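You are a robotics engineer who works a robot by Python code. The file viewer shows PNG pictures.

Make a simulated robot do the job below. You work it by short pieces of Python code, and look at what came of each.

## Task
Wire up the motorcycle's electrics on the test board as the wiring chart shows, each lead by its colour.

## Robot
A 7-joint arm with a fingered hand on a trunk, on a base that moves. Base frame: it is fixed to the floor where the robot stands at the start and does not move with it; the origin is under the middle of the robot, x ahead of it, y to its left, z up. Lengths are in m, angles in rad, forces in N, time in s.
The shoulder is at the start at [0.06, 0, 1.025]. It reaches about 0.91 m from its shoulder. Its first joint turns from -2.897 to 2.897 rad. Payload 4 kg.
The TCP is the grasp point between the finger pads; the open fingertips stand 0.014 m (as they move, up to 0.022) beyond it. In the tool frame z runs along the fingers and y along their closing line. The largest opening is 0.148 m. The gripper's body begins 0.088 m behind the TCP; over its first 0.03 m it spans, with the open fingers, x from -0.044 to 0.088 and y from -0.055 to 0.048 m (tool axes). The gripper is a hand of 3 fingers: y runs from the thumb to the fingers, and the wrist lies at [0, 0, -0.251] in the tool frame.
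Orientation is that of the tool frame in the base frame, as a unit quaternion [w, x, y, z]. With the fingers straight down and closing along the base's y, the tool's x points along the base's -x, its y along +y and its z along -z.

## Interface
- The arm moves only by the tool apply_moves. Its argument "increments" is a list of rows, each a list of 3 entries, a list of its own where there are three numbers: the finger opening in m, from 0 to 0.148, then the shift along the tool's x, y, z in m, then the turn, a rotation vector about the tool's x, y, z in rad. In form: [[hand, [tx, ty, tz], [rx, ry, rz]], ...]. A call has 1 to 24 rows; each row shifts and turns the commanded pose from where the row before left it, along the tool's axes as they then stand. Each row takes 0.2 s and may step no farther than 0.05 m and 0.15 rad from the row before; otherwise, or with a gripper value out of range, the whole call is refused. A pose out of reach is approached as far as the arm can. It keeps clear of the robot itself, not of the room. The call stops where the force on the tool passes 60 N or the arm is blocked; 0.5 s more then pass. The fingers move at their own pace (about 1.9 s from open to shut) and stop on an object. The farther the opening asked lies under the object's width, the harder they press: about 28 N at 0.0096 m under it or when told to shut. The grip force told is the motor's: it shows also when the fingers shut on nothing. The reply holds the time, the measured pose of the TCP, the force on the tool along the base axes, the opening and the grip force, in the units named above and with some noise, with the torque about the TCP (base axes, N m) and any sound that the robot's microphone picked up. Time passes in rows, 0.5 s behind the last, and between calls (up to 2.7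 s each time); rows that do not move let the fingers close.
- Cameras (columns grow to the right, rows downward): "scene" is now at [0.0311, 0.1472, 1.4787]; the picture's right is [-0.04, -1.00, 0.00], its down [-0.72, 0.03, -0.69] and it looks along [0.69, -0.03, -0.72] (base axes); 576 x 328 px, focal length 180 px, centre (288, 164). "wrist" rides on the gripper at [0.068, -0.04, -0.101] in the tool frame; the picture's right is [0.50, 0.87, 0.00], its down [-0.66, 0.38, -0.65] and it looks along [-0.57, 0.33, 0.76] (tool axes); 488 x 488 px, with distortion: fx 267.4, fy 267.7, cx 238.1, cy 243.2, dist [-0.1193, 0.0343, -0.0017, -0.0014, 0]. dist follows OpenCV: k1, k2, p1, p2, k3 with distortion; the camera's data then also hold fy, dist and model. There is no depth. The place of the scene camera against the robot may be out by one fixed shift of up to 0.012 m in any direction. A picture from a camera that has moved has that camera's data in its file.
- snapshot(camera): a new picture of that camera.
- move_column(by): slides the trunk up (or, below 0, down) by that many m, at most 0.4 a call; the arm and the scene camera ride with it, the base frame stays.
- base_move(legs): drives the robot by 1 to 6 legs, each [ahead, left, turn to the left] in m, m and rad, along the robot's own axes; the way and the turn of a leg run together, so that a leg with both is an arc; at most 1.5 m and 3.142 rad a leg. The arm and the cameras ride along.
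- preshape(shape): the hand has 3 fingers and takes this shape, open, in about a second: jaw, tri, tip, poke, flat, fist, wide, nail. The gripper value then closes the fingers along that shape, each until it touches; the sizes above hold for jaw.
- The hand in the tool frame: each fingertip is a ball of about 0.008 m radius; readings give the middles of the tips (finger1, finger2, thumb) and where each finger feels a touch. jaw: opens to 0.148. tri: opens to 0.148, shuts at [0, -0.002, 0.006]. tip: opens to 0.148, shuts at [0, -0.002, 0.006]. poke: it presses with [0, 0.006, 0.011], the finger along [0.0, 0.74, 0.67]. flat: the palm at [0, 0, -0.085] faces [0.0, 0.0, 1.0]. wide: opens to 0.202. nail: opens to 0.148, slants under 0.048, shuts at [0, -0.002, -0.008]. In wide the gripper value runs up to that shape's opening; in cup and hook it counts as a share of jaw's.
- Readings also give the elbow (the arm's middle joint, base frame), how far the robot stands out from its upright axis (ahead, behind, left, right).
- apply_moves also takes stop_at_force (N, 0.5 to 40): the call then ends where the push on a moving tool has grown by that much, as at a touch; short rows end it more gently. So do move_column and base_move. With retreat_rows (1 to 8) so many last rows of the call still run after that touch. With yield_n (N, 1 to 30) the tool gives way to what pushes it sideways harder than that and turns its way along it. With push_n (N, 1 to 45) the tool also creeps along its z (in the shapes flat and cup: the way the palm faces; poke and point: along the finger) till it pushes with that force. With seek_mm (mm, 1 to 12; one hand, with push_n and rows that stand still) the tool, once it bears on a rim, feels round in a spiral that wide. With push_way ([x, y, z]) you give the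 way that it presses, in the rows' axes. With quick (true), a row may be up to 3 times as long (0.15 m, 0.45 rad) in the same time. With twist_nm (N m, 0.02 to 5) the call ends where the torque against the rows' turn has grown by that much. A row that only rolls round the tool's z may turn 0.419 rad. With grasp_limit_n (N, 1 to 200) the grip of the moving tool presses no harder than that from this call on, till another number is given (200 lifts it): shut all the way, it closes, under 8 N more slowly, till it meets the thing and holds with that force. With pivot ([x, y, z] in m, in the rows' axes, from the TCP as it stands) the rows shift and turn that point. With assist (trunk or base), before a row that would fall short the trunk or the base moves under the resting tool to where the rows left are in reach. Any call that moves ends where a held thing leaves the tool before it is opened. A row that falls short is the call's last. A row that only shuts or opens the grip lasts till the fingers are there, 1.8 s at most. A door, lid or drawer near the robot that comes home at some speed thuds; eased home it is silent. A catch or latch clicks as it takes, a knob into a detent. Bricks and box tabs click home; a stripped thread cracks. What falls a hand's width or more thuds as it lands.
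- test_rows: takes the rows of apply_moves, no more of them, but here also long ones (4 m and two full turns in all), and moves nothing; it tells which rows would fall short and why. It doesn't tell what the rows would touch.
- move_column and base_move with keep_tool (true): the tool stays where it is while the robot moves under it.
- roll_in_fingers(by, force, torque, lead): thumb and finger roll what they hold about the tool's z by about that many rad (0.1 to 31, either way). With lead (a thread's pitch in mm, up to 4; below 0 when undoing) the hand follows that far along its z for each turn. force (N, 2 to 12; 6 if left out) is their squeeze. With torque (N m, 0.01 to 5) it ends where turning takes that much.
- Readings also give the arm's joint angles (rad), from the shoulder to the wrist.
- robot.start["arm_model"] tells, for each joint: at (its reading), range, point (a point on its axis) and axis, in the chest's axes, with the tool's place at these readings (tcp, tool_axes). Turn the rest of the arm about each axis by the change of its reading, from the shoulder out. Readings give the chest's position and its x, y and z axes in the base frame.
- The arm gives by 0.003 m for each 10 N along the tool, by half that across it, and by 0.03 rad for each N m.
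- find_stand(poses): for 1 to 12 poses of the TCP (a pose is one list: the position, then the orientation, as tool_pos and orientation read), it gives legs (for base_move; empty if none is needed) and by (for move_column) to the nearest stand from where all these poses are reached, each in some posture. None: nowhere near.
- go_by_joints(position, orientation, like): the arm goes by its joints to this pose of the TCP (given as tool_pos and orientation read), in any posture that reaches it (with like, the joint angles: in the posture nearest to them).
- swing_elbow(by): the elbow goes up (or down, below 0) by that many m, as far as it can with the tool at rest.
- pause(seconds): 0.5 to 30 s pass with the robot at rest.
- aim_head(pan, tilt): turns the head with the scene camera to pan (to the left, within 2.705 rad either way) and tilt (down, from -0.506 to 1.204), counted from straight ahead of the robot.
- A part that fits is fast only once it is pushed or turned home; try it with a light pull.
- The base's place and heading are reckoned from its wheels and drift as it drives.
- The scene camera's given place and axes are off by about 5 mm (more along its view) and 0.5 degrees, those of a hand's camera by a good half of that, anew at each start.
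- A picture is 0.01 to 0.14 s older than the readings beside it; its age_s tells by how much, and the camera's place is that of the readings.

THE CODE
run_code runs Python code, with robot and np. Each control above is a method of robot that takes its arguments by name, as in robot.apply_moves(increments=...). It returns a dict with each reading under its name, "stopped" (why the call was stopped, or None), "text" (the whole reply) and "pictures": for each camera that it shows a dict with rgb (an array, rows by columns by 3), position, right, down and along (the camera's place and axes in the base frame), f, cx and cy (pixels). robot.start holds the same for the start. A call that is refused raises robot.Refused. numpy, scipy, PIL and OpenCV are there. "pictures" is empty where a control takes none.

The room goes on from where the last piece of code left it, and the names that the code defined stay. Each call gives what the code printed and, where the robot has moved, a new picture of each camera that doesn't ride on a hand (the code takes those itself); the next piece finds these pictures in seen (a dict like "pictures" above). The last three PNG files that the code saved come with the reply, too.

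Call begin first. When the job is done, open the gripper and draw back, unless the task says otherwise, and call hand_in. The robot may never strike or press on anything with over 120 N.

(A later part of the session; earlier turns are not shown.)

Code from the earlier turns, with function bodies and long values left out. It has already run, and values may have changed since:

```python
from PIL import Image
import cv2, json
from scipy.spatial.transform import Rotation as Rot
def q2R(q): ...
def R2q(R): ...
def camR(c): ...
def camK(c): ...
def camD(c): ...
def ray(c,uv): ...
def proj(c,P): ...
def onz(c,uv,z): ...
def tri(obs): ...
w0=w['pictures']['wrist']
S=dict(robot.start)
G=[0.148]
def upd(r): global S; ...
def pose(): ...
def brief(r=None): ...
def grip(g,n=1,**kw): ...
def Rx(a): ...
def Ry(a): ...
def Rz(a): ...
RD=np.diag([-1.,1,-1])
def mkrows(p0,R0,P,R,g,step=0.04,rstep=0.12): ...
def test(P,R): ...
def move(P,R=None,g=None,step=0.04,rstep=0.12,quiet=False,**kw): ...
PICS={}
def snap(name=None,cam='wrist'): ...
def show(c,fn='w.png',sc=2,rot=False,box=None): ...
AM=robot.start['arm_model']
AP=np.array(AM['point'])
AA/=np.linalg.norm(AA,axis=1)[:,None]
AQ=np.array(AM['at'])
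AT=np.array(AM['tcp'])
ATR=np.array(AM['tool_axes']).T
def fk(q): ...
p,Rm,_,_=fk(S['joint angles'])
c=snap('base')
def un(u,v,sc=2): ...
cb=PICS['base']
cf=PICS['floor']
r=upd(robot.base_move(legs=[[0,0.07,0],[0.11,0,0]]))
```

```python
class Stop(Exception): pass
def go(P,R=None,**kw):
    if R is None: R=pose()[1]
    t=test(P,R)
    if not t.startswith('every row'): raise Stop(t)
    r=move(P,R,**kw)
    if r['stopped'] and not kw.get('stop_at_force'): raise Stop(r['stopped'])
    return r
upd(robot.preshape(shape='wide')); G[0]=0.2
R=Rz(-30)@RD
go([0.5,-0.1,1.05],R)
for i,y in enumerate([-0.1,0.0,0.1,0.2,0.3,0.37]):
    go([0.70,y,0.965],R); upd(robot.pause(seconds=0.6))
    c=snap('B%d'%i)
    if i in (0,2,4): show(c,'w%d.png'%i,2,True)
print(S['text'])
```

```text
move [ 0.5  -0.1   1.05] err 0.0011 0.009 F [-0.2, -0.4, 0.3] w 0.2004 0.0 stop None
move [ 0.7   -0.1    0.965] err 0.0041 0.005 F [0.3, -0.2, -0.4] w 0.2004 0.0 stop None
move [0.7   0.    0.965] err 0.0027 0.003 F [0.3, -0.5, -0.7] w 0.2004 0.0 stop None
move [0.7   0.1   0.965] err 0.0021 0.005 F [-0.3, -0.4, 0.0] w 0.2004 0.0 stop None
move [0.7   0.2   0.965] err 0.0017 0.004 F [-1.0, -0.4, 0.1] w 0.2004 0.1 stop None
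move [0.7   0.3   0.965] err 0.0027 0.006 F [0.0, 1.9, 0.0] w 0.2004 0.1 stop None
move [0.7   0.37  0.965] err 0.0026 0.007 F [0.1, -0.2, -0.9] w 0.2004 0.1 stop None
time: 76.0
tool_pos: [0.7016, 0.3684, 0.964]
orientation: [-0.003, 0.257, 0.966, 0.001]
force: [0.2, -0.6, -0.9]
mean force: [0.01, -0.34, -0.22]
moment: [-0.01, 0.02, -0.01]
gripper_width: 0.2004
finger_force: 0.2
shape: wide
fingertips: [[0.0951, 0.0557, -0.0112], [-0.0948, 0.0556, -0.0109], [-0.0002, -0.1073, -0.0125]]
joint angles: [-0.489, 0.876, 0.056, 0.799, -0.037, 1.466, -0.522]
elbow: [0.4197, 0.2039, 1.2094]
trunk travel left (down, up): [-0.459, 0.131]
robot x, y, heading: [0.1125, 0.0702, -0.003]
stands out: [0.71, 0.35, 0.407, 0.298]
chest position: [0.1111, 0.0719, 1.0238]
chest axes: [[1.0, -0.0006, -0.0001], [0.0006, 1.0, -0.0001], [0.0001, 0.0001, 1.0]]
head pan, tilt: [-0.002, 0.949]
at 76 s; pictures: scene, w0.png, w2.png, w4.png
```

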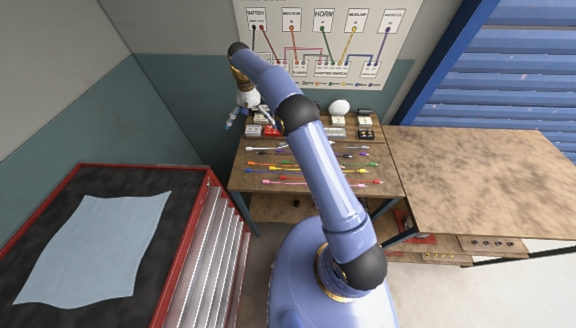

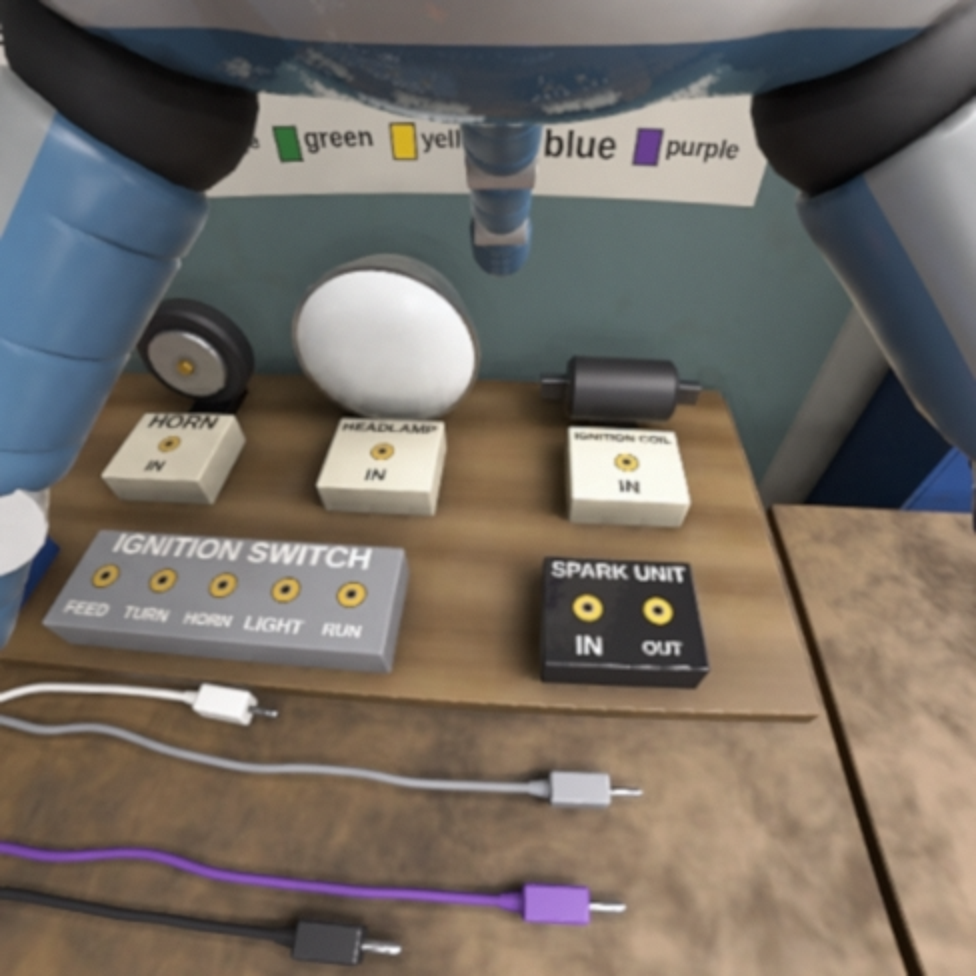

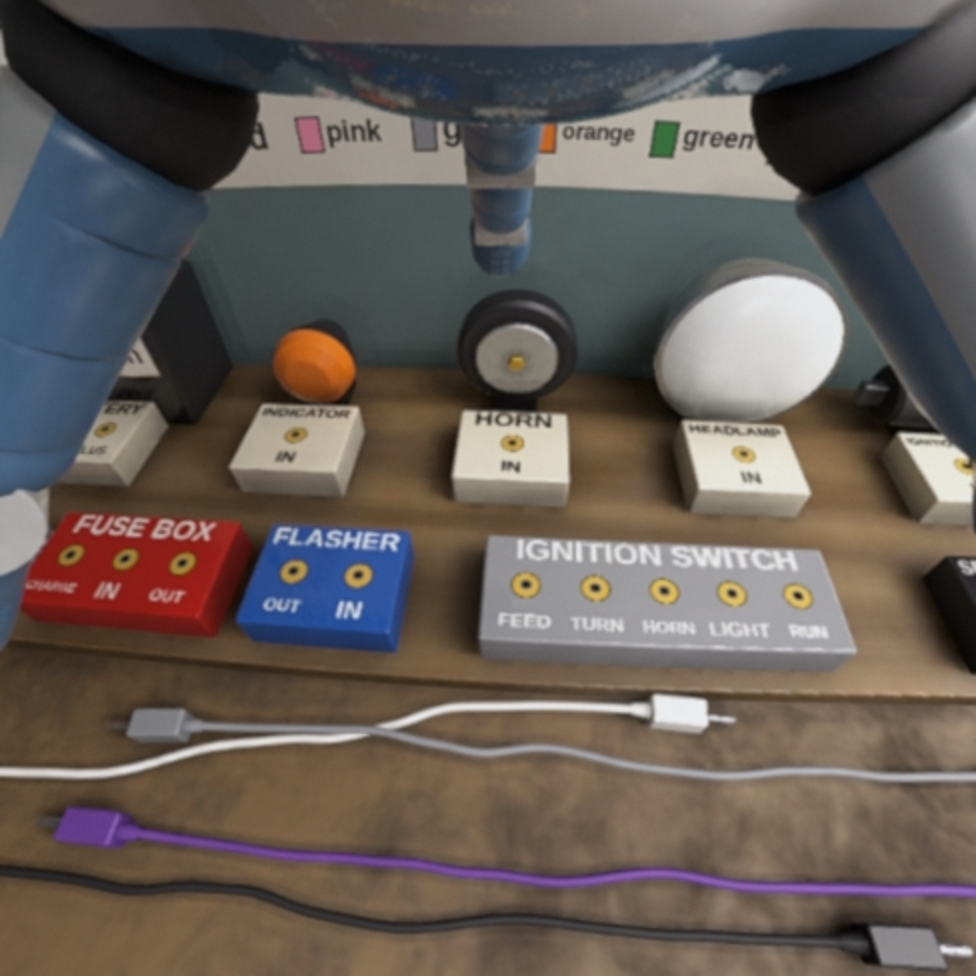

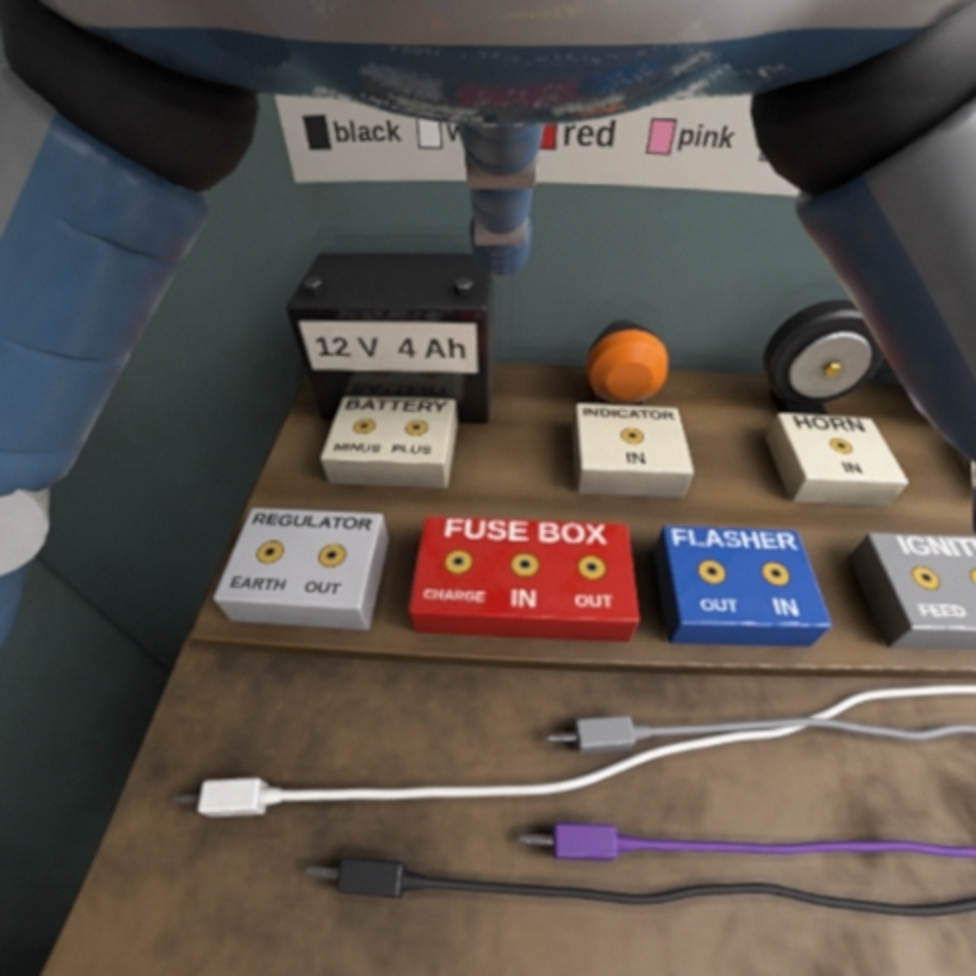

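```python
R=Ry(15)@Rz(-30)@RD
for i,y in enumerate([0.36,0.24,0.12,0.0,-0.1]):
    go([0.56,y,0.95],R,quiet=True); upd(robot.pause(seconds=0.6))
    c=snap('L%d'%i)
    if i in (0,2,4): show(c,'w%d.png'%i,2,True)
poses=[([0.70,-0.08,0.96],Rz(10)@RD),([0.72,0.03,0.96],Rz(25)@RD),([0.73,0.15,0.96],Rz(20)@RD),([0.72,0.30,0.96],Rz(-70)@RD),([0.73,0.18,0.96],Rz(-80)@RD),([0.73,0.03,0.96],Rz(-80)@RD),
       ([0.72,0.0,0.94],Ry(-25)@Rz(-30)@RD),([0.72,0.14,0.94],Ry(-25)@Rz(-30)@RD),([0.72,0.30,0.94],Ry(-25)@Rz(-30)@RD)]
upd(robot.preshape(shape='jaw')); G[0]=0.148
for i,(P,R) in enumerate(poses):
    try:
        go(P,R,quiet=True); upd(robot.pause(seconds=0.6)); snap('C%d'%i)
    except Stop as e: print(i,e)
```

```text
move [0.72 0.3  0.94] err 0.0054 0.005 F [0.0, 0.0, 1.4] w 0.148 0.1 stop None
at 105 s; pictures: scene, w0.png, w2.png, w4.png
```

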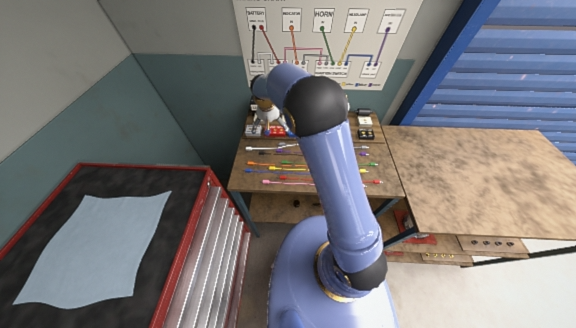

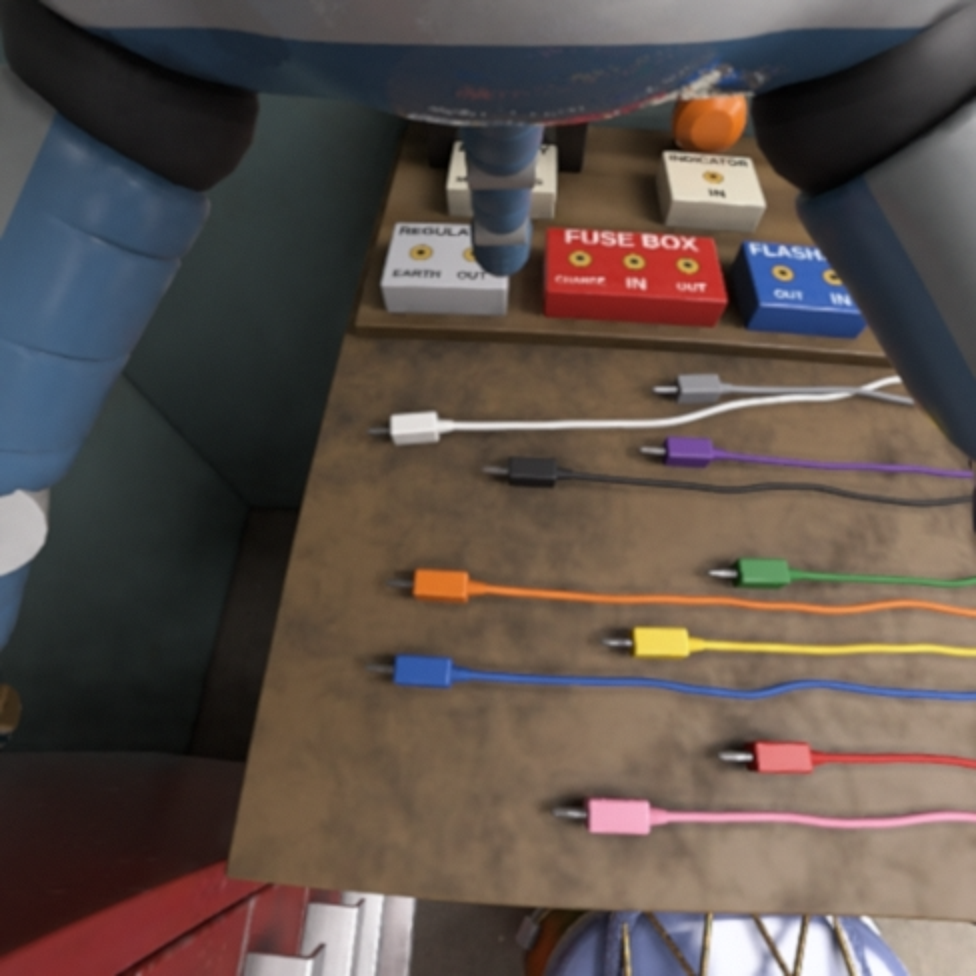

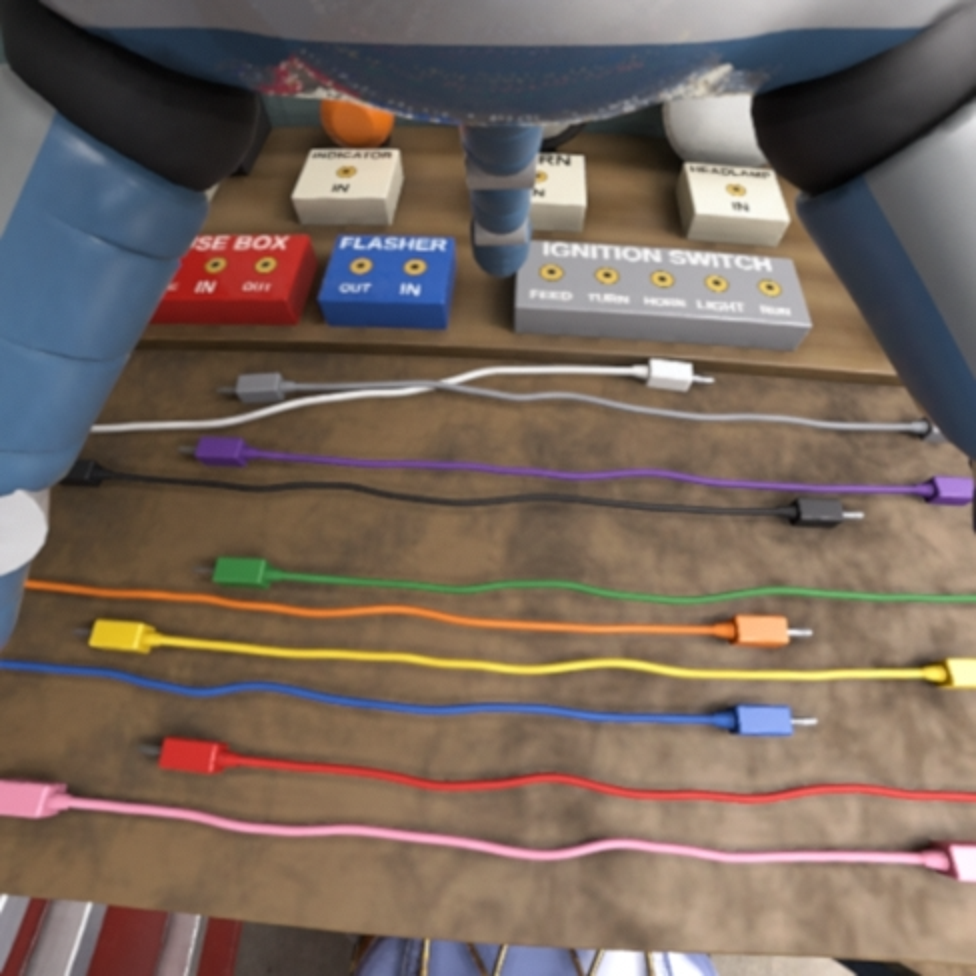

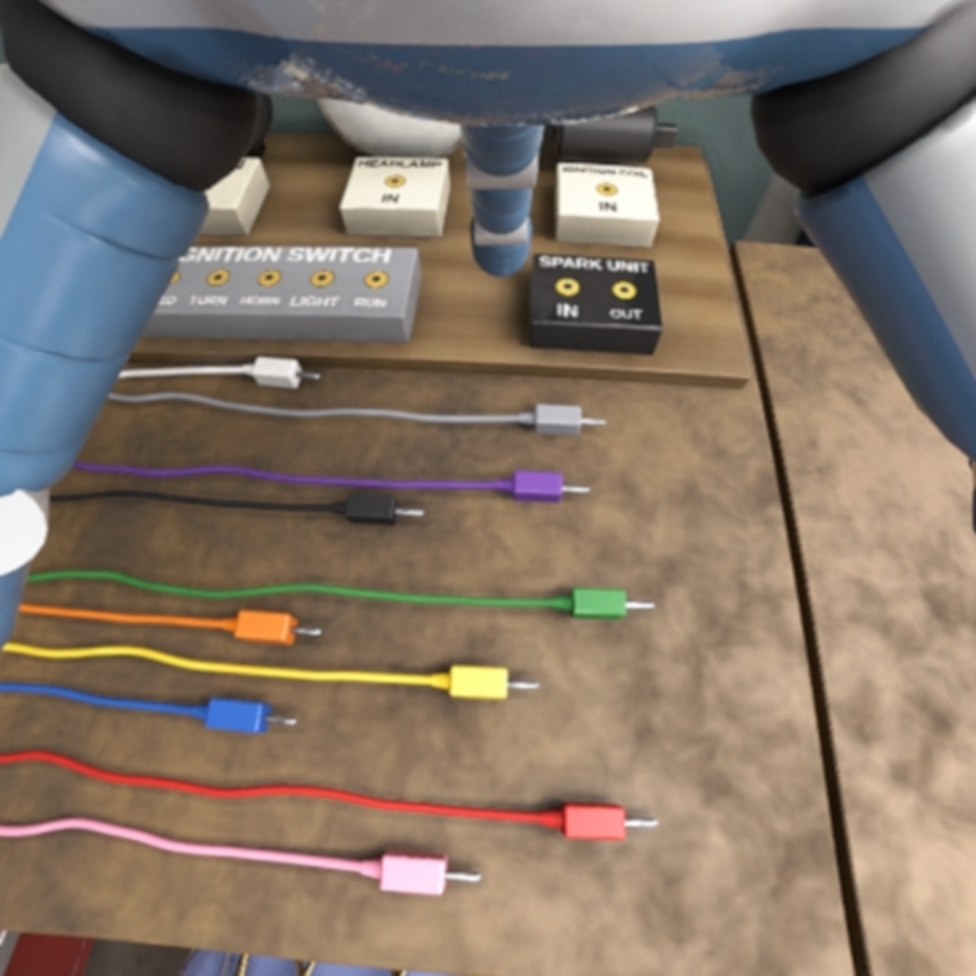

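```python
import pickle
pickle.dump(PICS,open('pics.pkl','wb'))
B0,B2,B4=PICS['B0'],PICS['B2'],PICS['B4']
print(tri([(B0,un(105,576)),(B2,un(525,585)),(B4,un(926,577))]))
print(tri([(B0,un(170,444)),(B2,un(513,442)),(B4,un(841,445))]))
z0=tri([(B0,un(105,576)),(B2,un(525,585)),(B4,un(926,577))])[0][2]
init={'minus':(B4,364,426),'plus':(B4,416,427),'ind':(B4,632,435),'horn':(B2,513,442),'head':(B0,382,451),'coil':(B0,627,461),
'earth':(B4,270,552),'regout':(B4,331,555),'charge':(B4,458,561),'fin':(B4,524,564),'fout':(B4,592,567),'flout':(B4,711,571),'flin':(B4,775,573),
'feed':(B2,525,585),'turn':(B2,595,588),'shorn':(B2,663,591),'light':(B2,732,593),'run':(B2,798,596),'spin':(B0,588,607),'spout':(B0,657,610)}
SK={k:onz(c,un(u,v),z0) for k,(c,u,v) in init.items()}
for k,v in SK.items(): print(k,v)
# camera in tool frame
for k in ['B0','B3','L2','C3']:
    c=PICS[k]; print(c['tR'].T@(c['position']-c['tp']), Rot.from_matrix(c['tR'].T@camR(c)).as_rotvec())
```

```text
(array([0.7442, 0.09  , 0.8585]), [0.0006552604335410373, 0.000475586758183612, 0.000422970130041703])
(array([0.835 , 0.0941, 0.8582]), [0.0007065890486373886, 0.0008925582934694429, 0.0003618566509711362])
minus [0.8511 0.3741 0.8585]
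plus [0.8497 0.3434 0.8585]
ind [0.8421 0.2192 0.8585]
horn [0.8356 0.0935 0.8585]
head [ 0.8264 -0.0351  0.8585]
coil [ 0.8187 -0.1701  0.8585]
earth [0.7629 0.4063 0.8585]
regout [0.7613 0.3758 0.8585]
charge [0.7579 0.3152 0.8585]
fin [0.756  0.2845 0.8585]
fout [0.754  0.2531 0.8585]
flout [0.7508 0.1974 0.8585]
flin [0.749  0.1666 0.8585]
feed [0.7445 0.0896 0.8585]
turn [0.7429 0.0584 0.8585]
shorn [0.7411 0.0279 0.8585]
light [ 0.7397 -0.0036  0.8585]
run [ 0.7376 -0.0344  0.8585]
spin [ 0.7304 -0.1393  0.8585]
spout [ 0.7286 -0.1695  0.8585]
[ 0.068  -0.0398 -0.1012] [-0.6459 -0.3725  1.0007]
[ 0.0683 -0.0393 -0.1007] [-0.6446 -0.3736  1.0032]
[ 0.0664 -0.0408 -0.0996] [-0.6452 -0.3704  0.999 ]
[ 0.0705 -0.0388 -0.1011] [-0.6479 -0.3732  0.9998]
at 105 s; pictures: none, as the robot has not moved
```

```python
from scipy.optimize import least_squares
def ortho(c,ctr,z,half=(0.012,0.012),res=0.0002,ang=0):
    # picture of plane z: up = +x, right = -y
    nx=int(2*half[0]/res);ny=int(2*half[1]/res)
    a,b=np.meshgrid((np.arange(ny)-(ny-1)/2)*res,(np.arange(nx)-(nx-1)/2)*res)
    P=np.stack([ctr[0]-b,ctr[1]-a,np.full_like(a,z)],-1).reshape(-1,3)
    uv=proj(c,P).reshape(nx,ny,2).astype(np.float32)
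    Q=(P-c['position'])@camR(c); bad=((Q[:,2]<0.01)|(np.hypot(Q[:,0],Q[:,1])>1.6*Q[:,2])).reshape(nx,ny)
    uv[bad]=-10
    return cv2.remap(c['rgb'],uv[...,0],uv[...,1],cv2.INTER_CUBIC), P.reshape(nx,ny,3)
def findsock(c,P,half=0.012):
    uv=proj(c,P)[0]
    if not(12<uv[0]<476 and 12<uv[1]<476): return None
    im,PP=ortho(c,P,P[2],(half,half))
    f=im.astype(np.float32); yel=np.minimum(f[...,0],f[...,1]*1.25)-f[...,2]
    n=35; yy,xx=np.mgrid[-n:n+1,-n:n+1]*0.0002; rr=np.hypot(xx,yy)
    T=cv2.GaussianBlur(((rr>0.0023)&(rr<0.0058)).astype(np.float32),(0,0),3)
    m=cv2.matchTemplate(yel,T,cv2.TM_CCOEFF_NORMED); _,mx,_,loc=cv2.minMaxLoc(m)
    Q=PP[loc[1]+n,loc[0]+n]
    return proj(c,Q)[0],mx,Q
OBS=[]
for k,c in PICS.items():
    if k[0] not in 'BLC': continue
    for s,P in SK.items():
        o=findsock(c,P)
        if o is not None and o[1]>0.85: OBS.append((k,s,o[0]))
print(len(OBS))
names=list(SK)
def corr(c,x):
    c2=dict(c); R=camR(c); c2['position']=np.array(c['position'])+R@x[:3]; R2=R@Rot.from_rotvec(x[3:6]).as_matrix()
    c2['right'],c2['down'],c2['along']=R2.T; c2['cx']=c['cx']+(x[6] if len(x)>6 else 0); c2['cy']=c['cy']+(x[7] if len(x)>6 else 0)
    return c2
def resid(x):
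    cs={k:corr(PICS[k],x[:6]) for k in set(o[0] for o in OBS)}
    Ps=x[6:].reshape(-1,3)
    return np.concatenate([proj(cs[k],Ps[names.index(s)])[0]-uv for k,s,uv in OBS])
x0=np.concatenate([np.zeros(6)]+[SK[s] for s in names])
print('rms0',resid(x0).std())
sol=least_squares(resid,x0,loss='soft_l1',f_scale=0.5,x_scale=0.001)
rs=resid(sol.x).reshape(-1,2); print('rms',rs.std(),sol.x[:6])
J=sol.jac; print('sd',np.sqrt(np.diag(np.linalg.inv(J.T@J)))[:9]*rs.std())
for k in sorted(set(o[0] for o in OBS)):
    m=[i for i,o in enumerate(OBS) if o[0]==k]; print(k,len(m),rs[m].mean(0),rs[m].std(0))
for s,P in zip(names,sol.x[6:].reshape(-1,3)): print(s,P)
```

```text
174
rms0 1.644709798538424
rms 0.5315193087317761 [ 0.0006 -0.0002  0.0047 -0.0014 -0.0021 -0.0018]
sd [0.0003 0.0006 0.0003 0.0015 0.0011 0.0006 0.0011 0.0004 0.0012]
B0 10 [0.01   0.3759] [0.4049 0.1056]
B1 12 [0.455  0.1715] [0.3484 0.2595]
B2 13 [ 0.5713 -0.7084] [0.208 0.263]
B3 16 [-0.1196  0.0619] [0.2862 0.1779]
B4 12 [ 0.33  -0.748] [0.0727 0.0967]
B5 10 [-0.1612 -0.0322] [0.1022 0.1488]
C0 9 [-0.6003 -0.1062] [0.3117 0.2302]
C1 8 [-0.0668 -0.6424] [0.2867 0.4339]
C2 10 [-0.5583  0.2413] [0.2373 0.4045]
C3 10 [0.2025 0.3937] [0.173  0.3391]
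C4 11 [-0.4762  0.1023] [0.1365 0.1722]
C5 9 [-0.8727  0.0125] [0.3677 0.1074]
C6 6 [ 0.424  -0.1901] [0.2697 0.1227]
C7 4 [-0.6256  0.6993] [0.0645 0.1303]
C8 6 [0.336  0.0528] [0.2174 0.2575]
L0 4 [-0.8405 -0.0148] [0.1848 0.09  ]
L1 5 [ 0.8701 -0.3419] [0.0908 0.1419]
L2 7 [0.3684 1.1826] [0.1745 0.146 ]
L3 6 [0.7326 0.8148] [0.1437 0.3633]
L4 6 [-0.3106 -0.5449] [0.0999 0.158 ]
minus [0.8559 0.3753 0.8524]
plus [0.8539 0.344  0.8526]
ind [0.8455 0.2194 0.8541]
horn [0.8381 0.0948 0.8543]
head [ 0.8303 -0.0346  0.8546]
coil [ 0.8197 -0.1682  0.8576]
earth [0.7671 0.4076 0.8525]
regout [0.765  0.3762 0.853 ]
charge [0.761  0.3155 0.8537]
fin [0.7592 0.2845 0.8536]
fout [0.7574 0.2536 0.8536]
flout [0.7537 0.1972 0.8541]
flin [0.7522 0.1663 0.8539]
feed [0.7477 0.0899 0.854 ]
turn [0.7458 0.0589 0.8541]
shorn [0.7439 0.028  0.8544]
light [ 0.7423 -0.0027  0.8545]
run [ 0.7401 -0.0337  0.855 ]
spin [ 0.7334 -0.1385  0.8559]
spout [ 0.7317 -0.1691  0.856 ]
at 105 s; pictures: none, as the robot has not moved
```

```python
cs=[]
for i in range(8):
    r=upd(robot.pause(seconds=0.5)); c=snap(); cs.append(c)
    o=findsock(c,SK['fin'])
    print(r['tool_pos'],r['orientation'],c['position'],c['along'],o[0] if o else None, r['chest position'])
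```

```text
[0.722, 0.2999, 0.9361] [0.208, 0.253, 0.943, 0.055] [0.6076 0.2992 0.9943] [ 0.9111 -0.0043 -0.4123] [218.3669 152.1791] [0.1111, 0.0719, 1.0241]
[0.722, 0.2999, 0.936] [0.208, 0.253, 0.943, 0.055] [0.6076 0.2992 0.9943] [ 0.9111 -0.0043 -0.4123] [218.381  152.1773] [0.1111, 0.0719, 1.0241]
[0.722, 0.2999, 0.936] [0.208, 0.253, 0.943, 0.055] [0.6076 0.2992 0.9943] [ 0.9111 -0.0043 -0.4123] [218.3669 152.1791] [0.1111, 0.0719, 1.0241]
[0.722, 0.2999, 0.936] [0.208, 0.253, 0.943, 0.055] [0.6076 0.2992 0.9943] [ 0.9111 -0.0043 -0.4123] [218.3669 152.1791] [0.1111, 0.0719, 1.0241]
[0.722, 0.2999, 0.936] [0.208, 0.253, 0.943, 0.055] [0.6076 0.2992 0.9943] [ 0.9111 -0.0043 -0.4123] [218.3669 152.1791] [0.1111, 0.0719, 1.0241]
[0.722, 0.2999, 0.936] [0.208, 0.253, 0.943, 0.055] [0.6076 0.2992 0.9943] [ 0.9111 -0.0043 -0.4123] [218.3612 152.1774] [0.1111, 0.0719, 1.0241]
[0.722, 0.2999, 0.936] [0.208, 0.253, 0.943, 0.055] [0.6076 0.2992 0.9943] [ 0.9111 -0.0043 -0.4123] [218.3669 152.1791] [0.1111, 0.0719, 1.0241]
[0.722, 0.2999, 0.936] [0.208, 0.253, 0.943, 0.055] [0.6076 0.2992 0.9943] [ 0.9111 -0.0043 -0.4123] [218.3567 152.1784] [0.1111, 0.0719, 1.0241]
at 109 s; pictures: scene
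```

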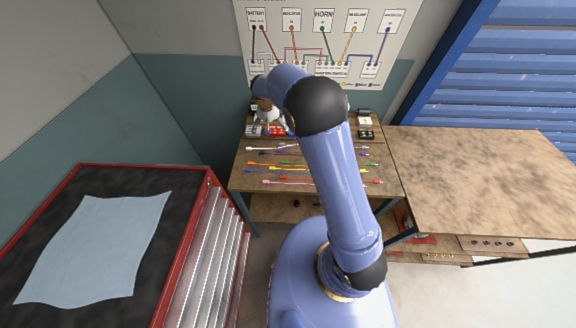

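```python
for k,c in list(PICS.items())+[('now',cs[-1])]:
    if k[0] in 'BLCn': print(k,c['tR'].T@(c['position']-c['tp']), Rot.from_matrix(c['tR'].T@camR(c)).as_rotvec(),c['age_s'])
print(snap().keys(), robot.snapshot(camera='wrist')['text'], robot.snapshot(camera='wrist')['taken'])
```

```text
B0 [ 0.068  -0.0398 -0.1012] [-0.6459 -0.3725  1.0007] 0.038
B1 [ 0.0688 -0.0398 -0.1019] [-0.6462 -0.3736  0.9994] 0.044
B2 [ 0.0684 -0.0393 -0.101 ] [-0.6455 -0.3756  1.0016] 0.049
B3 [ 0.0683 -0.0393 -0.1007] [-0.6446 -0.3736  1.0032] 0.022
B4 [ 0.0671 -0.0403 -0.1019] [-0.6455 -0.3703  1.0049] 0.027
B5 [ 0.0702 -0.0389 -0.1008] [-0.6483 -0.372   1.0019] 0.032
L0 [ 0.0691 -0.039  -0.1007] [-0.647  -0.3717  0.9985] 0.038
L1 [ 0.068  -0.0418 -0.1023] [-0.646  -0.3707  1.0006] 0.045
L2 [ 0.0664 -0.0408 -0.0996] [-0.6452 -0.3704  0.999 ] 0.051
L3 [ 0.0689 -0.0399 -0.0996] [-0.6433 -0.3726  1.0011] 0.04
L4 [ 0.0687 -0.039  -0.1024] [-0.6436 -0.3763  0.9999] 0.03
C0 [ 0.0693 -0.039  -0.1021] [-0.643  -0.3723  0.9968] 0.041
C1 [ 0.0676 -0.0395 -0.101 ] [-0.6449 -0.3716  1.001 ] 0.047
C2 [ 0.0695 -0.0387 -0.1017] [-0.644  -0.3724  1.0015] 0.02
C3 [ 0.0705 -0.0388 -0.1011] [-0.6479 -0.3732  0.9998] 0.033
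C4 [ 0.0683 -0.0393 -0.1024] [-0.6465 -0.3728  1.001 ] 0.038
C5 [ 0.068  -0.039  -0.1021] [-0.6441 -0.3724  1.0013] 0.045
C6 [ 0.0671 -0.04   -0.1005] [-0.6494 -0.3729  0.9975] 0.021
C7 [ 0.0683 -0.0394 -0.1016] [-0.6413 -0.3713  1.005 ] 0.044
C8 [ 0.0682 -0.0404 -0.101 ] [-0.6435 -0.3747  1.0025] 0.034
now [ 0.0682 -0.0404 -0.101 ] [-0.6434 -0.3747  1.0024] 0.028
dict_keys(['position', 'right', 'down', 'along', 'f', 'cx', 'cy', 'fy', 'dist', 'model', 'age_s', 'rgb', 'tp', 'tR']) taken
at 109 s; pictures: none, as the robot has not moved
```

```python
keys=sorted(set(o[0] for o in OBS))
TC=np.mean([PICS[k]['tR'].T@(PICS[k]['position']-PICS[k]['tp']) for k in keys],0)
RC=Rot.from_matrix([PICS[k]['tR'].T@camR(PICS[k]) for k in keys]).mean().as_matrix()
def viatool(c,a=1.0):
    c2=dict(c); c2['position']=a*(c['tp']+c['tR']@TC)+(1-a)*np.array(c['position']); 
    R=Rot.from_matrix([c['tR']@RC,camR(c)]).mean(weights=[a,1-a]).as_matrix(); c2['right'],c2['down'],c2['along']=R.T; return c2
idx={k:[i for i,o in enumerate(OBS) if o[0]==k] for k in keys}
UV=np.array([o[2] for o in OBS]); SI=np.array([names.index(o[1]) for o in OBS])
def fit(a,intr=False,nuis=False):
    base={k:viatool(PICS[k],a) for k in keys}
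    def res(x):
        Ps=np.c_[x[10:50].reshape(-1,2),np.full(20,x[9])]; out=np.zeros_like(UV)
        for j,k in enumerate(keys):
            c=corr(base[k],x[:8]); c['f']=c['f']*(1+x[8]); c['fy']=c['fy']*(1+x[8])
            if nuis: c=corr(c,x[50+6*j:56+6*j])
            out[idx[k]]=proj(c,Ps[SI[idx[k]]])-UV[idx[k]]
        pri=[x[:3]/0.004,x[3:6]/0.006,x[6:8]/(2 if intr else 0.01),x[8:9]/(0.01 if intr else 1e-5)]
        if nuis: pri.append((x[50:].reshape(-1,6)/np.array([.0006]*3+[.0015]*3)).ravel())
        return np.concatenate([out.ravel()/(0.12 if nuis else 0.5)]+pri)
    x0=np.concatenate([np.zeros(9),[0.855]]+[SK[s][:2] for s in names]+([np.zeros(6*len(keys))] if nuis else []))
    sc=np.full(len(x0),0.001); sc[6:8]=1
    s=least_squares(res,x0,loss='soft_l1',x_scale=sc)
    print(a,intr,nuis,'rms px',s.fun[:UV.size].std()*(0.12 if nuis else 0.5),s.x[:10], s.x[50:].reshape(-1,6).std(0) if nuis else '')
    return s
for a in [0,0.5,1]:
    for intr in [False,True]: fit(a,intr)
sN=fit(0,False,True); sI=fit(0,True,True)
```

```text
0 False False rms px 0.5590784174138514 [ 0.0001 -0.0002  0.0047 -0.0013 -0.0003 -0.0014 -0.0004  0.0002 -0.      0.854 ] 
0 True False rms px 0.5544801510920588 [-0.0007  0.0004  0.0052 -0.0018 -0.0031 -0.0012 -1.5649  0.6049 -0.0029  0.8543] 
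0.5 False False rms px 0.43772552066810166 [ 0.0004 -0.0004  0.0052 -0.001  -0.0007 -0.0004 -0.0004  0.0001 -0.      0.8537] 
0.5 True False rms px 0.42816143302506626 [-0.0001 -0.0002  0.0053 -0.0015 -0.0032 -0.0002 -1.2742  0.341  -0.0008  0.8538] 
1 False False rms px 0.681952056255257 [ 0.0009 -0.0002  0.0053 -0.001  -0.0016  0.0003 -0.0005  0.0001 -0.      0.8539] 
1 True False rms px 0.6736480460150803 [ 0.     -0.0001  0.0047 -0.003  -0.0055  0.0008 -1.9449  0.6948  0.0023  0.8538] 
0 False True rms px 0.05518609789178779 [ 0.0004 -0.0001  0.0048 -0.0011 -0.0013 -0.0012 -0.0004 -0.0001  0.      0.8541] [0.0005 0.0003 0.0006 0.0007 0.0007 0.0012]
0 True True rms px 0.054645580146216954 [ 0.0002 -0.0003  0.0051  0.0001 -0.0021 -0.0015 -0.4696 -0.3849 -0.0009  0.8539] [0.0005 0.0003 0.0006 0.0007 0.0007 0.0011]
at 109 s; pictures: none, as the robot has not moved
```

```python
XC=sN.x[:6].copy(); ZS=float(sN.x[9])
SK={s:np.r_[sN.x[10+2*i:12+2*i],ZS] for i,s in enumerate(names)}
for s in SK: print(s,SK[s])
def cal(c): return corr(viatool(c,0.45),XC)
# calibrated camera in tool frame
CT=TC+RC@XC[:3]; CR=RC@Rot.from_rotvec(XC[3:6]).as_matrix(); print(CT,CR)
CAL={k:corr(corr(PICS[k],XC),sN.x[50+6*j:56+6*j]) for j,k in enumerate(keys)}
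# table height by texture correlation
for (k1,k2,ctr) in [('L4','L3',(0.47,-0.02)),('L0','L1',(0.59,0.31)),('L0','L1',(0.49,0.39)),('L4','B0',(0.66,-0.18)),('L4','L3',(0.69,-0.08))]:
    sc=[]
    zs=np.arange(0.805,0.845,0.001)
    for z in zs:
        a=ortho(CAL[k1],ctr,z,(0.012,0.03),0.0005)[0].astype(np.float32).mean(2);b=ortho(CAL[k2],ctr,z,(0.012,0.03),0.0005)[0].astype(np.float32).mean(2)
        sc.append(np.corrcoef(a.ravel(),b.ravel())[0,1])
    print(ctr,zs[np.argmax(sc)],np.max(sc))
R=Rz(-30)@RD
go([0.55,0.1,1.0],R)
go([0.51,-0.10,0.87],R,g=0.11); upd(robot.pause(seconds=0.5)); c=snap('P0'); show(c,'w0.png',2,True)
go([0.46,-0.10,0.87],R); upd(robot.pause(seconds=0.5)); c=snap('P1'); show(c,'w1.png',2,True)
go([0.50,-0.15,0.87],Rz(40)@RD); upd(robot.pause(seconds=0.5)); c=snap('P2'); show(c,'w2.png',2,True)
```

```text
minus [0.8542 0.3749 0.8541]
plus [0.8524 0.3439 0.8541]
ind [0.8454 0.2194 0.8541]
horn [0.8381 0.0946 0.8541]
head [ 0.8306 -0.0351  0.8541]
coil [ 0.8228 -0.1697  0.8541]
earth [0.7659 0.4069 0.8541]
regout [0.7641 0.376  0.8541]
charge [0.7607 0.3155 0.8541]
fin [0.7589 0.2845 0.8541]
fout [0.7571 0.2537 0.8541]
flout [0.7538 0.1972 0.8541]
flin [0.7521 0.1662 0.8541]
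feed [0.7477 0.09   0.8541]
turn [0.7459 0.0589 0.8541]
shorn [0.7441 0.028  0.8541]
light [ 0.7424 -0.003   0.8541]
run [ 0.7406 -0.0339  0.8541]
spin [ 0.7346 -0.1391  0.8541]
spout [ 0.7328 -0.1699  0.8541]
[ 0.066  -0.0378 -0.0976] [[ 0.5    -0.654  -0.5677]
 [ 0.866   0.379   0.3262]
 [ 0.0018 -0.6548  0.7558]]
(0.47, -0.02) 0.8230000000000001 0.9836976713664497
(0.59, 0.31) 0.8190000000000001 0.9820988200094195
(0.49, 0.39) 0.8200000000000001 0.9496143832048498
(0.66, -0.18) 0.8270000000000001 0.7553471817173635
(0.69, -0.08) 0.8360000000000001 0.9806209632613645
move [0.55 0.1  1.  ] err 0.0027 0.005 F [0.0, -0.6, -0.7] w 0.148 0.2 stop None
move [ 0.51 -0.1   0.87] err 0.0065 0.008 F [0.5, -0.5, -0.7] w 0.1079 0.1 stop None
move [ 0.46 -0.1   0.87] err 0.0023 0.005 F [0.8, -0.1, 0.1] w 0.1079 0.1 stop None
move [ 0.5  -0.15  0.87] err 0.0033 0.007 F [0.6, 0.0, -0.1] w 0.1079 0.1 stop None
at 118 s; pictures: scene, w0.png, w1.png, w2.png
```

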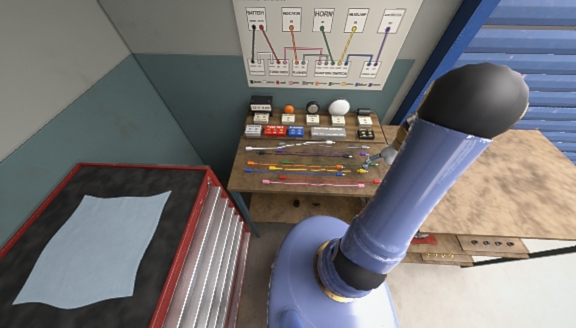

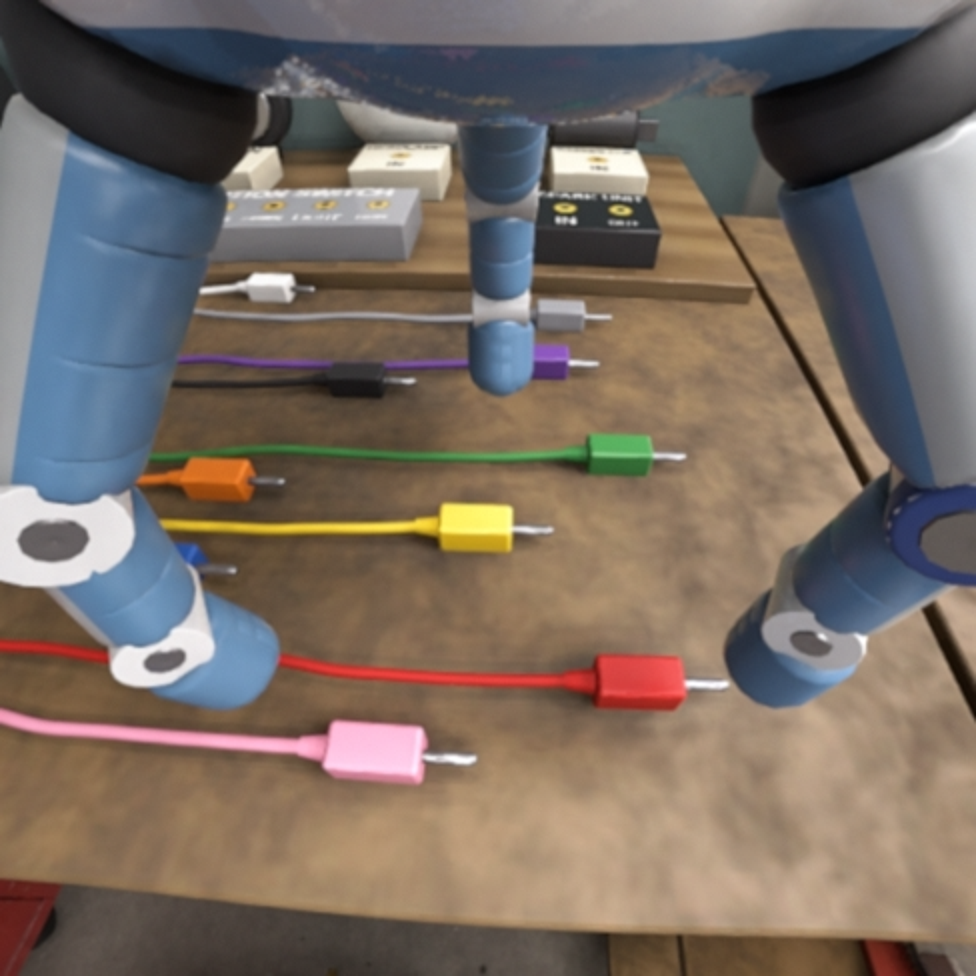

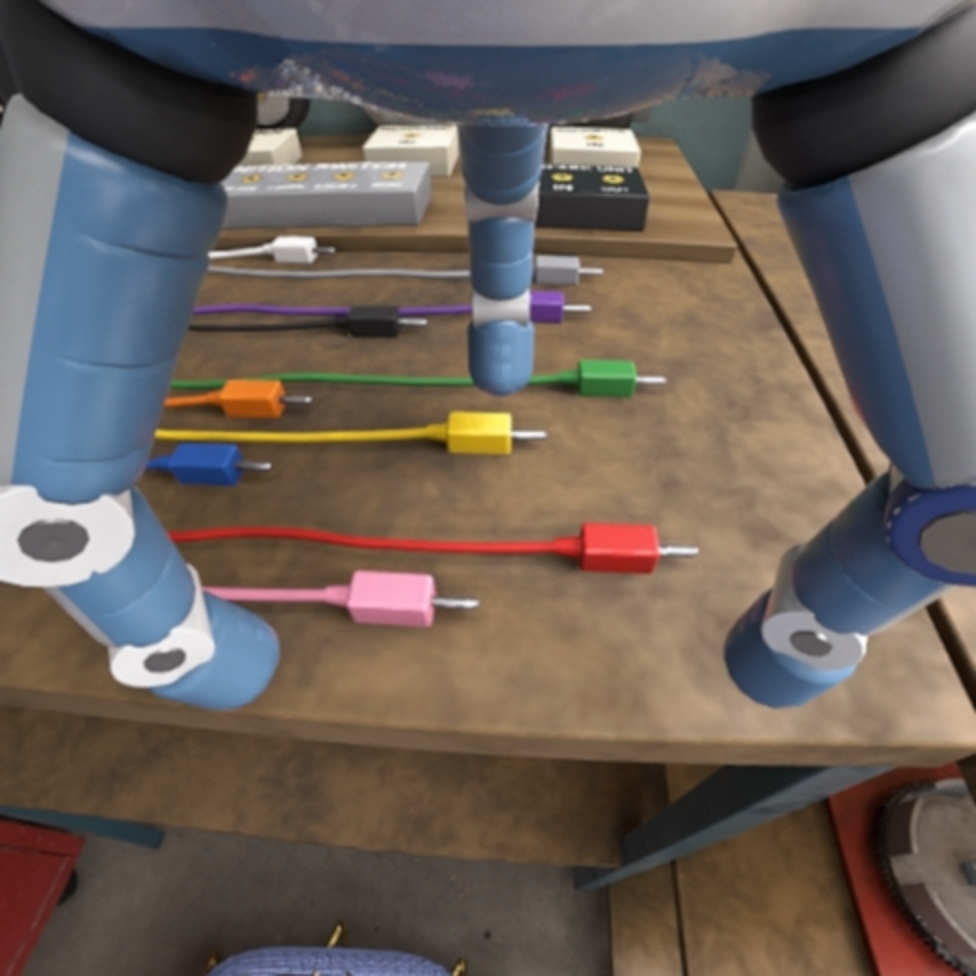

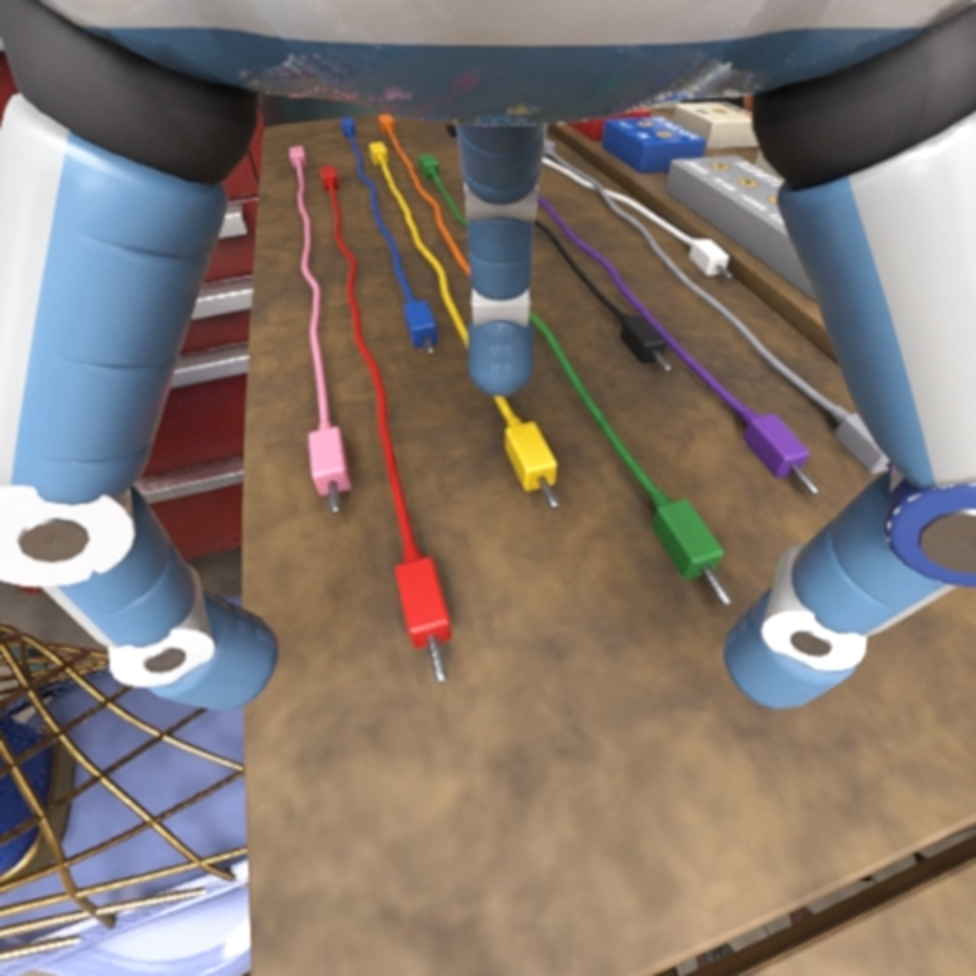

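```python
P0,P1,P2=[cal(PICS[k]) for k in ('P0','P1','P2')]
print('tip',tri([(P0,un(729,685)),(P1,un(698,551)),(P2,un(442,680))]))
print('pinroot',tri([(P0,un(685,684)),(P1,un(658,551)),(P2,un(432,637))]))
print('pink tip',tri([(P0,un(476,760)),(P1,un(479,604)),(P2,un(336,511))]))
for (a,b,ctr) in [(P0,P1,(0.47,-0.14)),(P0,P2,(0.54,-0.15)),(P1,P2,(0.52,-0.11))]:
    sc=[];zs=np.arange(0.81,0.835,0.0005)
    for z in zs:
        A=ortho(a,ctr,z,(0.012,0.012),0.0004)[0].astype(np.float32).mean(2);B=ortho(b,ctr,z,(0.012,0.012),0.0004)[0].astype(np.float32).mean(2)
        sc.append(np.corrcoef(A.ravel(),B.ravel())[0,1])
    print(ctr,zs[np.argmax(sc)],np.max(sc))
ims=[]
for c in (P0,P1,P2):
    row=[]
    for z in (0.820,0.832):
        im,PP=ortho(c,(0.495,-0.135),z,(0.015,0.03),0.0001); im=im.copy()
        for k in range(0,600,50): im[:,k]=(im[:,k]*0.6).astype(np.uint8)
        for k in range(0,300,50): im[k]=(im[k]*0.6).astype(np.uint8)
        row.append(im)
    ims.append(np.hstack(row))
Image.fromarray(np.vstack(ims)).save('a.png')
```

```text
tip (array([ 0.4794, -0.164 ,  0.8264]), [0.0006628153213025174, 0.0007598252344551591, 0.000737669173540428])
pinroot (array([ 0.48  , -0.1512,  0.8264]), [0.0004522995070235789, 0.0008156768822999377, 0.0011254045434401308])
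pink tip (array([ 0.4615, -0.0945,  0.8255]), [0.0007889475579501359, 0.000918755105061411, 0.0007943931610042132])
(0.47, -0.14) 0.81 0.8142178952007673
(0.54, -0.15) 0.8279999999999981 0.7123497427389364
(0.52, -0.11) 0.8219999999999987 0.7059825329368569
at 118 s; pictures: a.png
```

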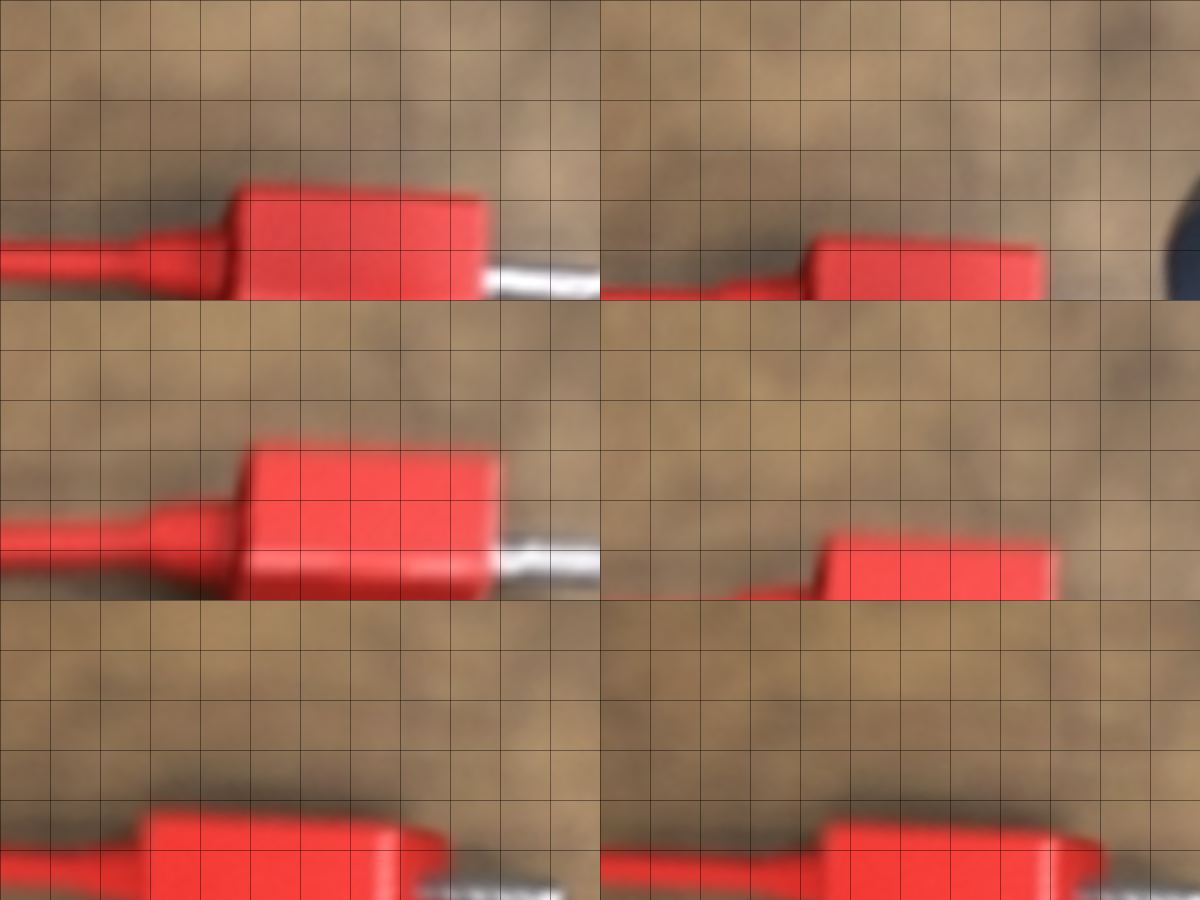

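```python
go([0.50,0.0,1.0],RD)
go([0.42,0.22,1.27],RD)
upd(robot.aim_head(pan=0.0,tilt=0.45))
ims=[];wm=[]
for sh in ['jaw','tip','nail']:
    upd(robot.preshape(shape=sh)); grip(0.016); grip(0.016,5); print(S['fingertips'],S['gripper_width'])
    c=snap('hand_'+sh,'scene'); u,v=proj(c,S['tool_pos'])[0]
    ims.append(np.array(Image.fromarray(c['rgb']).crop((int(u)-60,int(v)-130,int(u)+60,int(v)+30)).resize((480,640),Image.BICUBIC)))
    wm.append(np.rot90(snap('whand_'+sh)['rgb'],2))
Image.fromarray(np.hstack(ims)).save('a.png'); Image.fromarray(np.hstack(wm)).save('b.png')
```

```text
move [0.5 0.  1. ] err 0.0021 0.011 F [0.1, 0.0, -0.4] w 0.1079 0.0 stop None
move [0.42 0.22 1.27] err 0.0050 0.007 F [0.2, -0.9, 0.3] w 0.1079 0.0 stop None
[[0.0143, 0.0081, 0.0056], [-0.014, 0.0077, 0.0061], [-0.0006, -0.0158, 0.0065]] 0.0157
[[0.0128, 0.0077, 0.0059], [-0.0126, 0.0078, 0.0058], [0.0008, -0.0159, 0.0058]] 0.0154
[[0.0125, 0.0077, -0.008], [-0.0136, 0.0077, -0.0091], [-0.0004, -0.016, -0.0084]] 0.0162
at 138 s; pictures: scene, a.png, b.png
```

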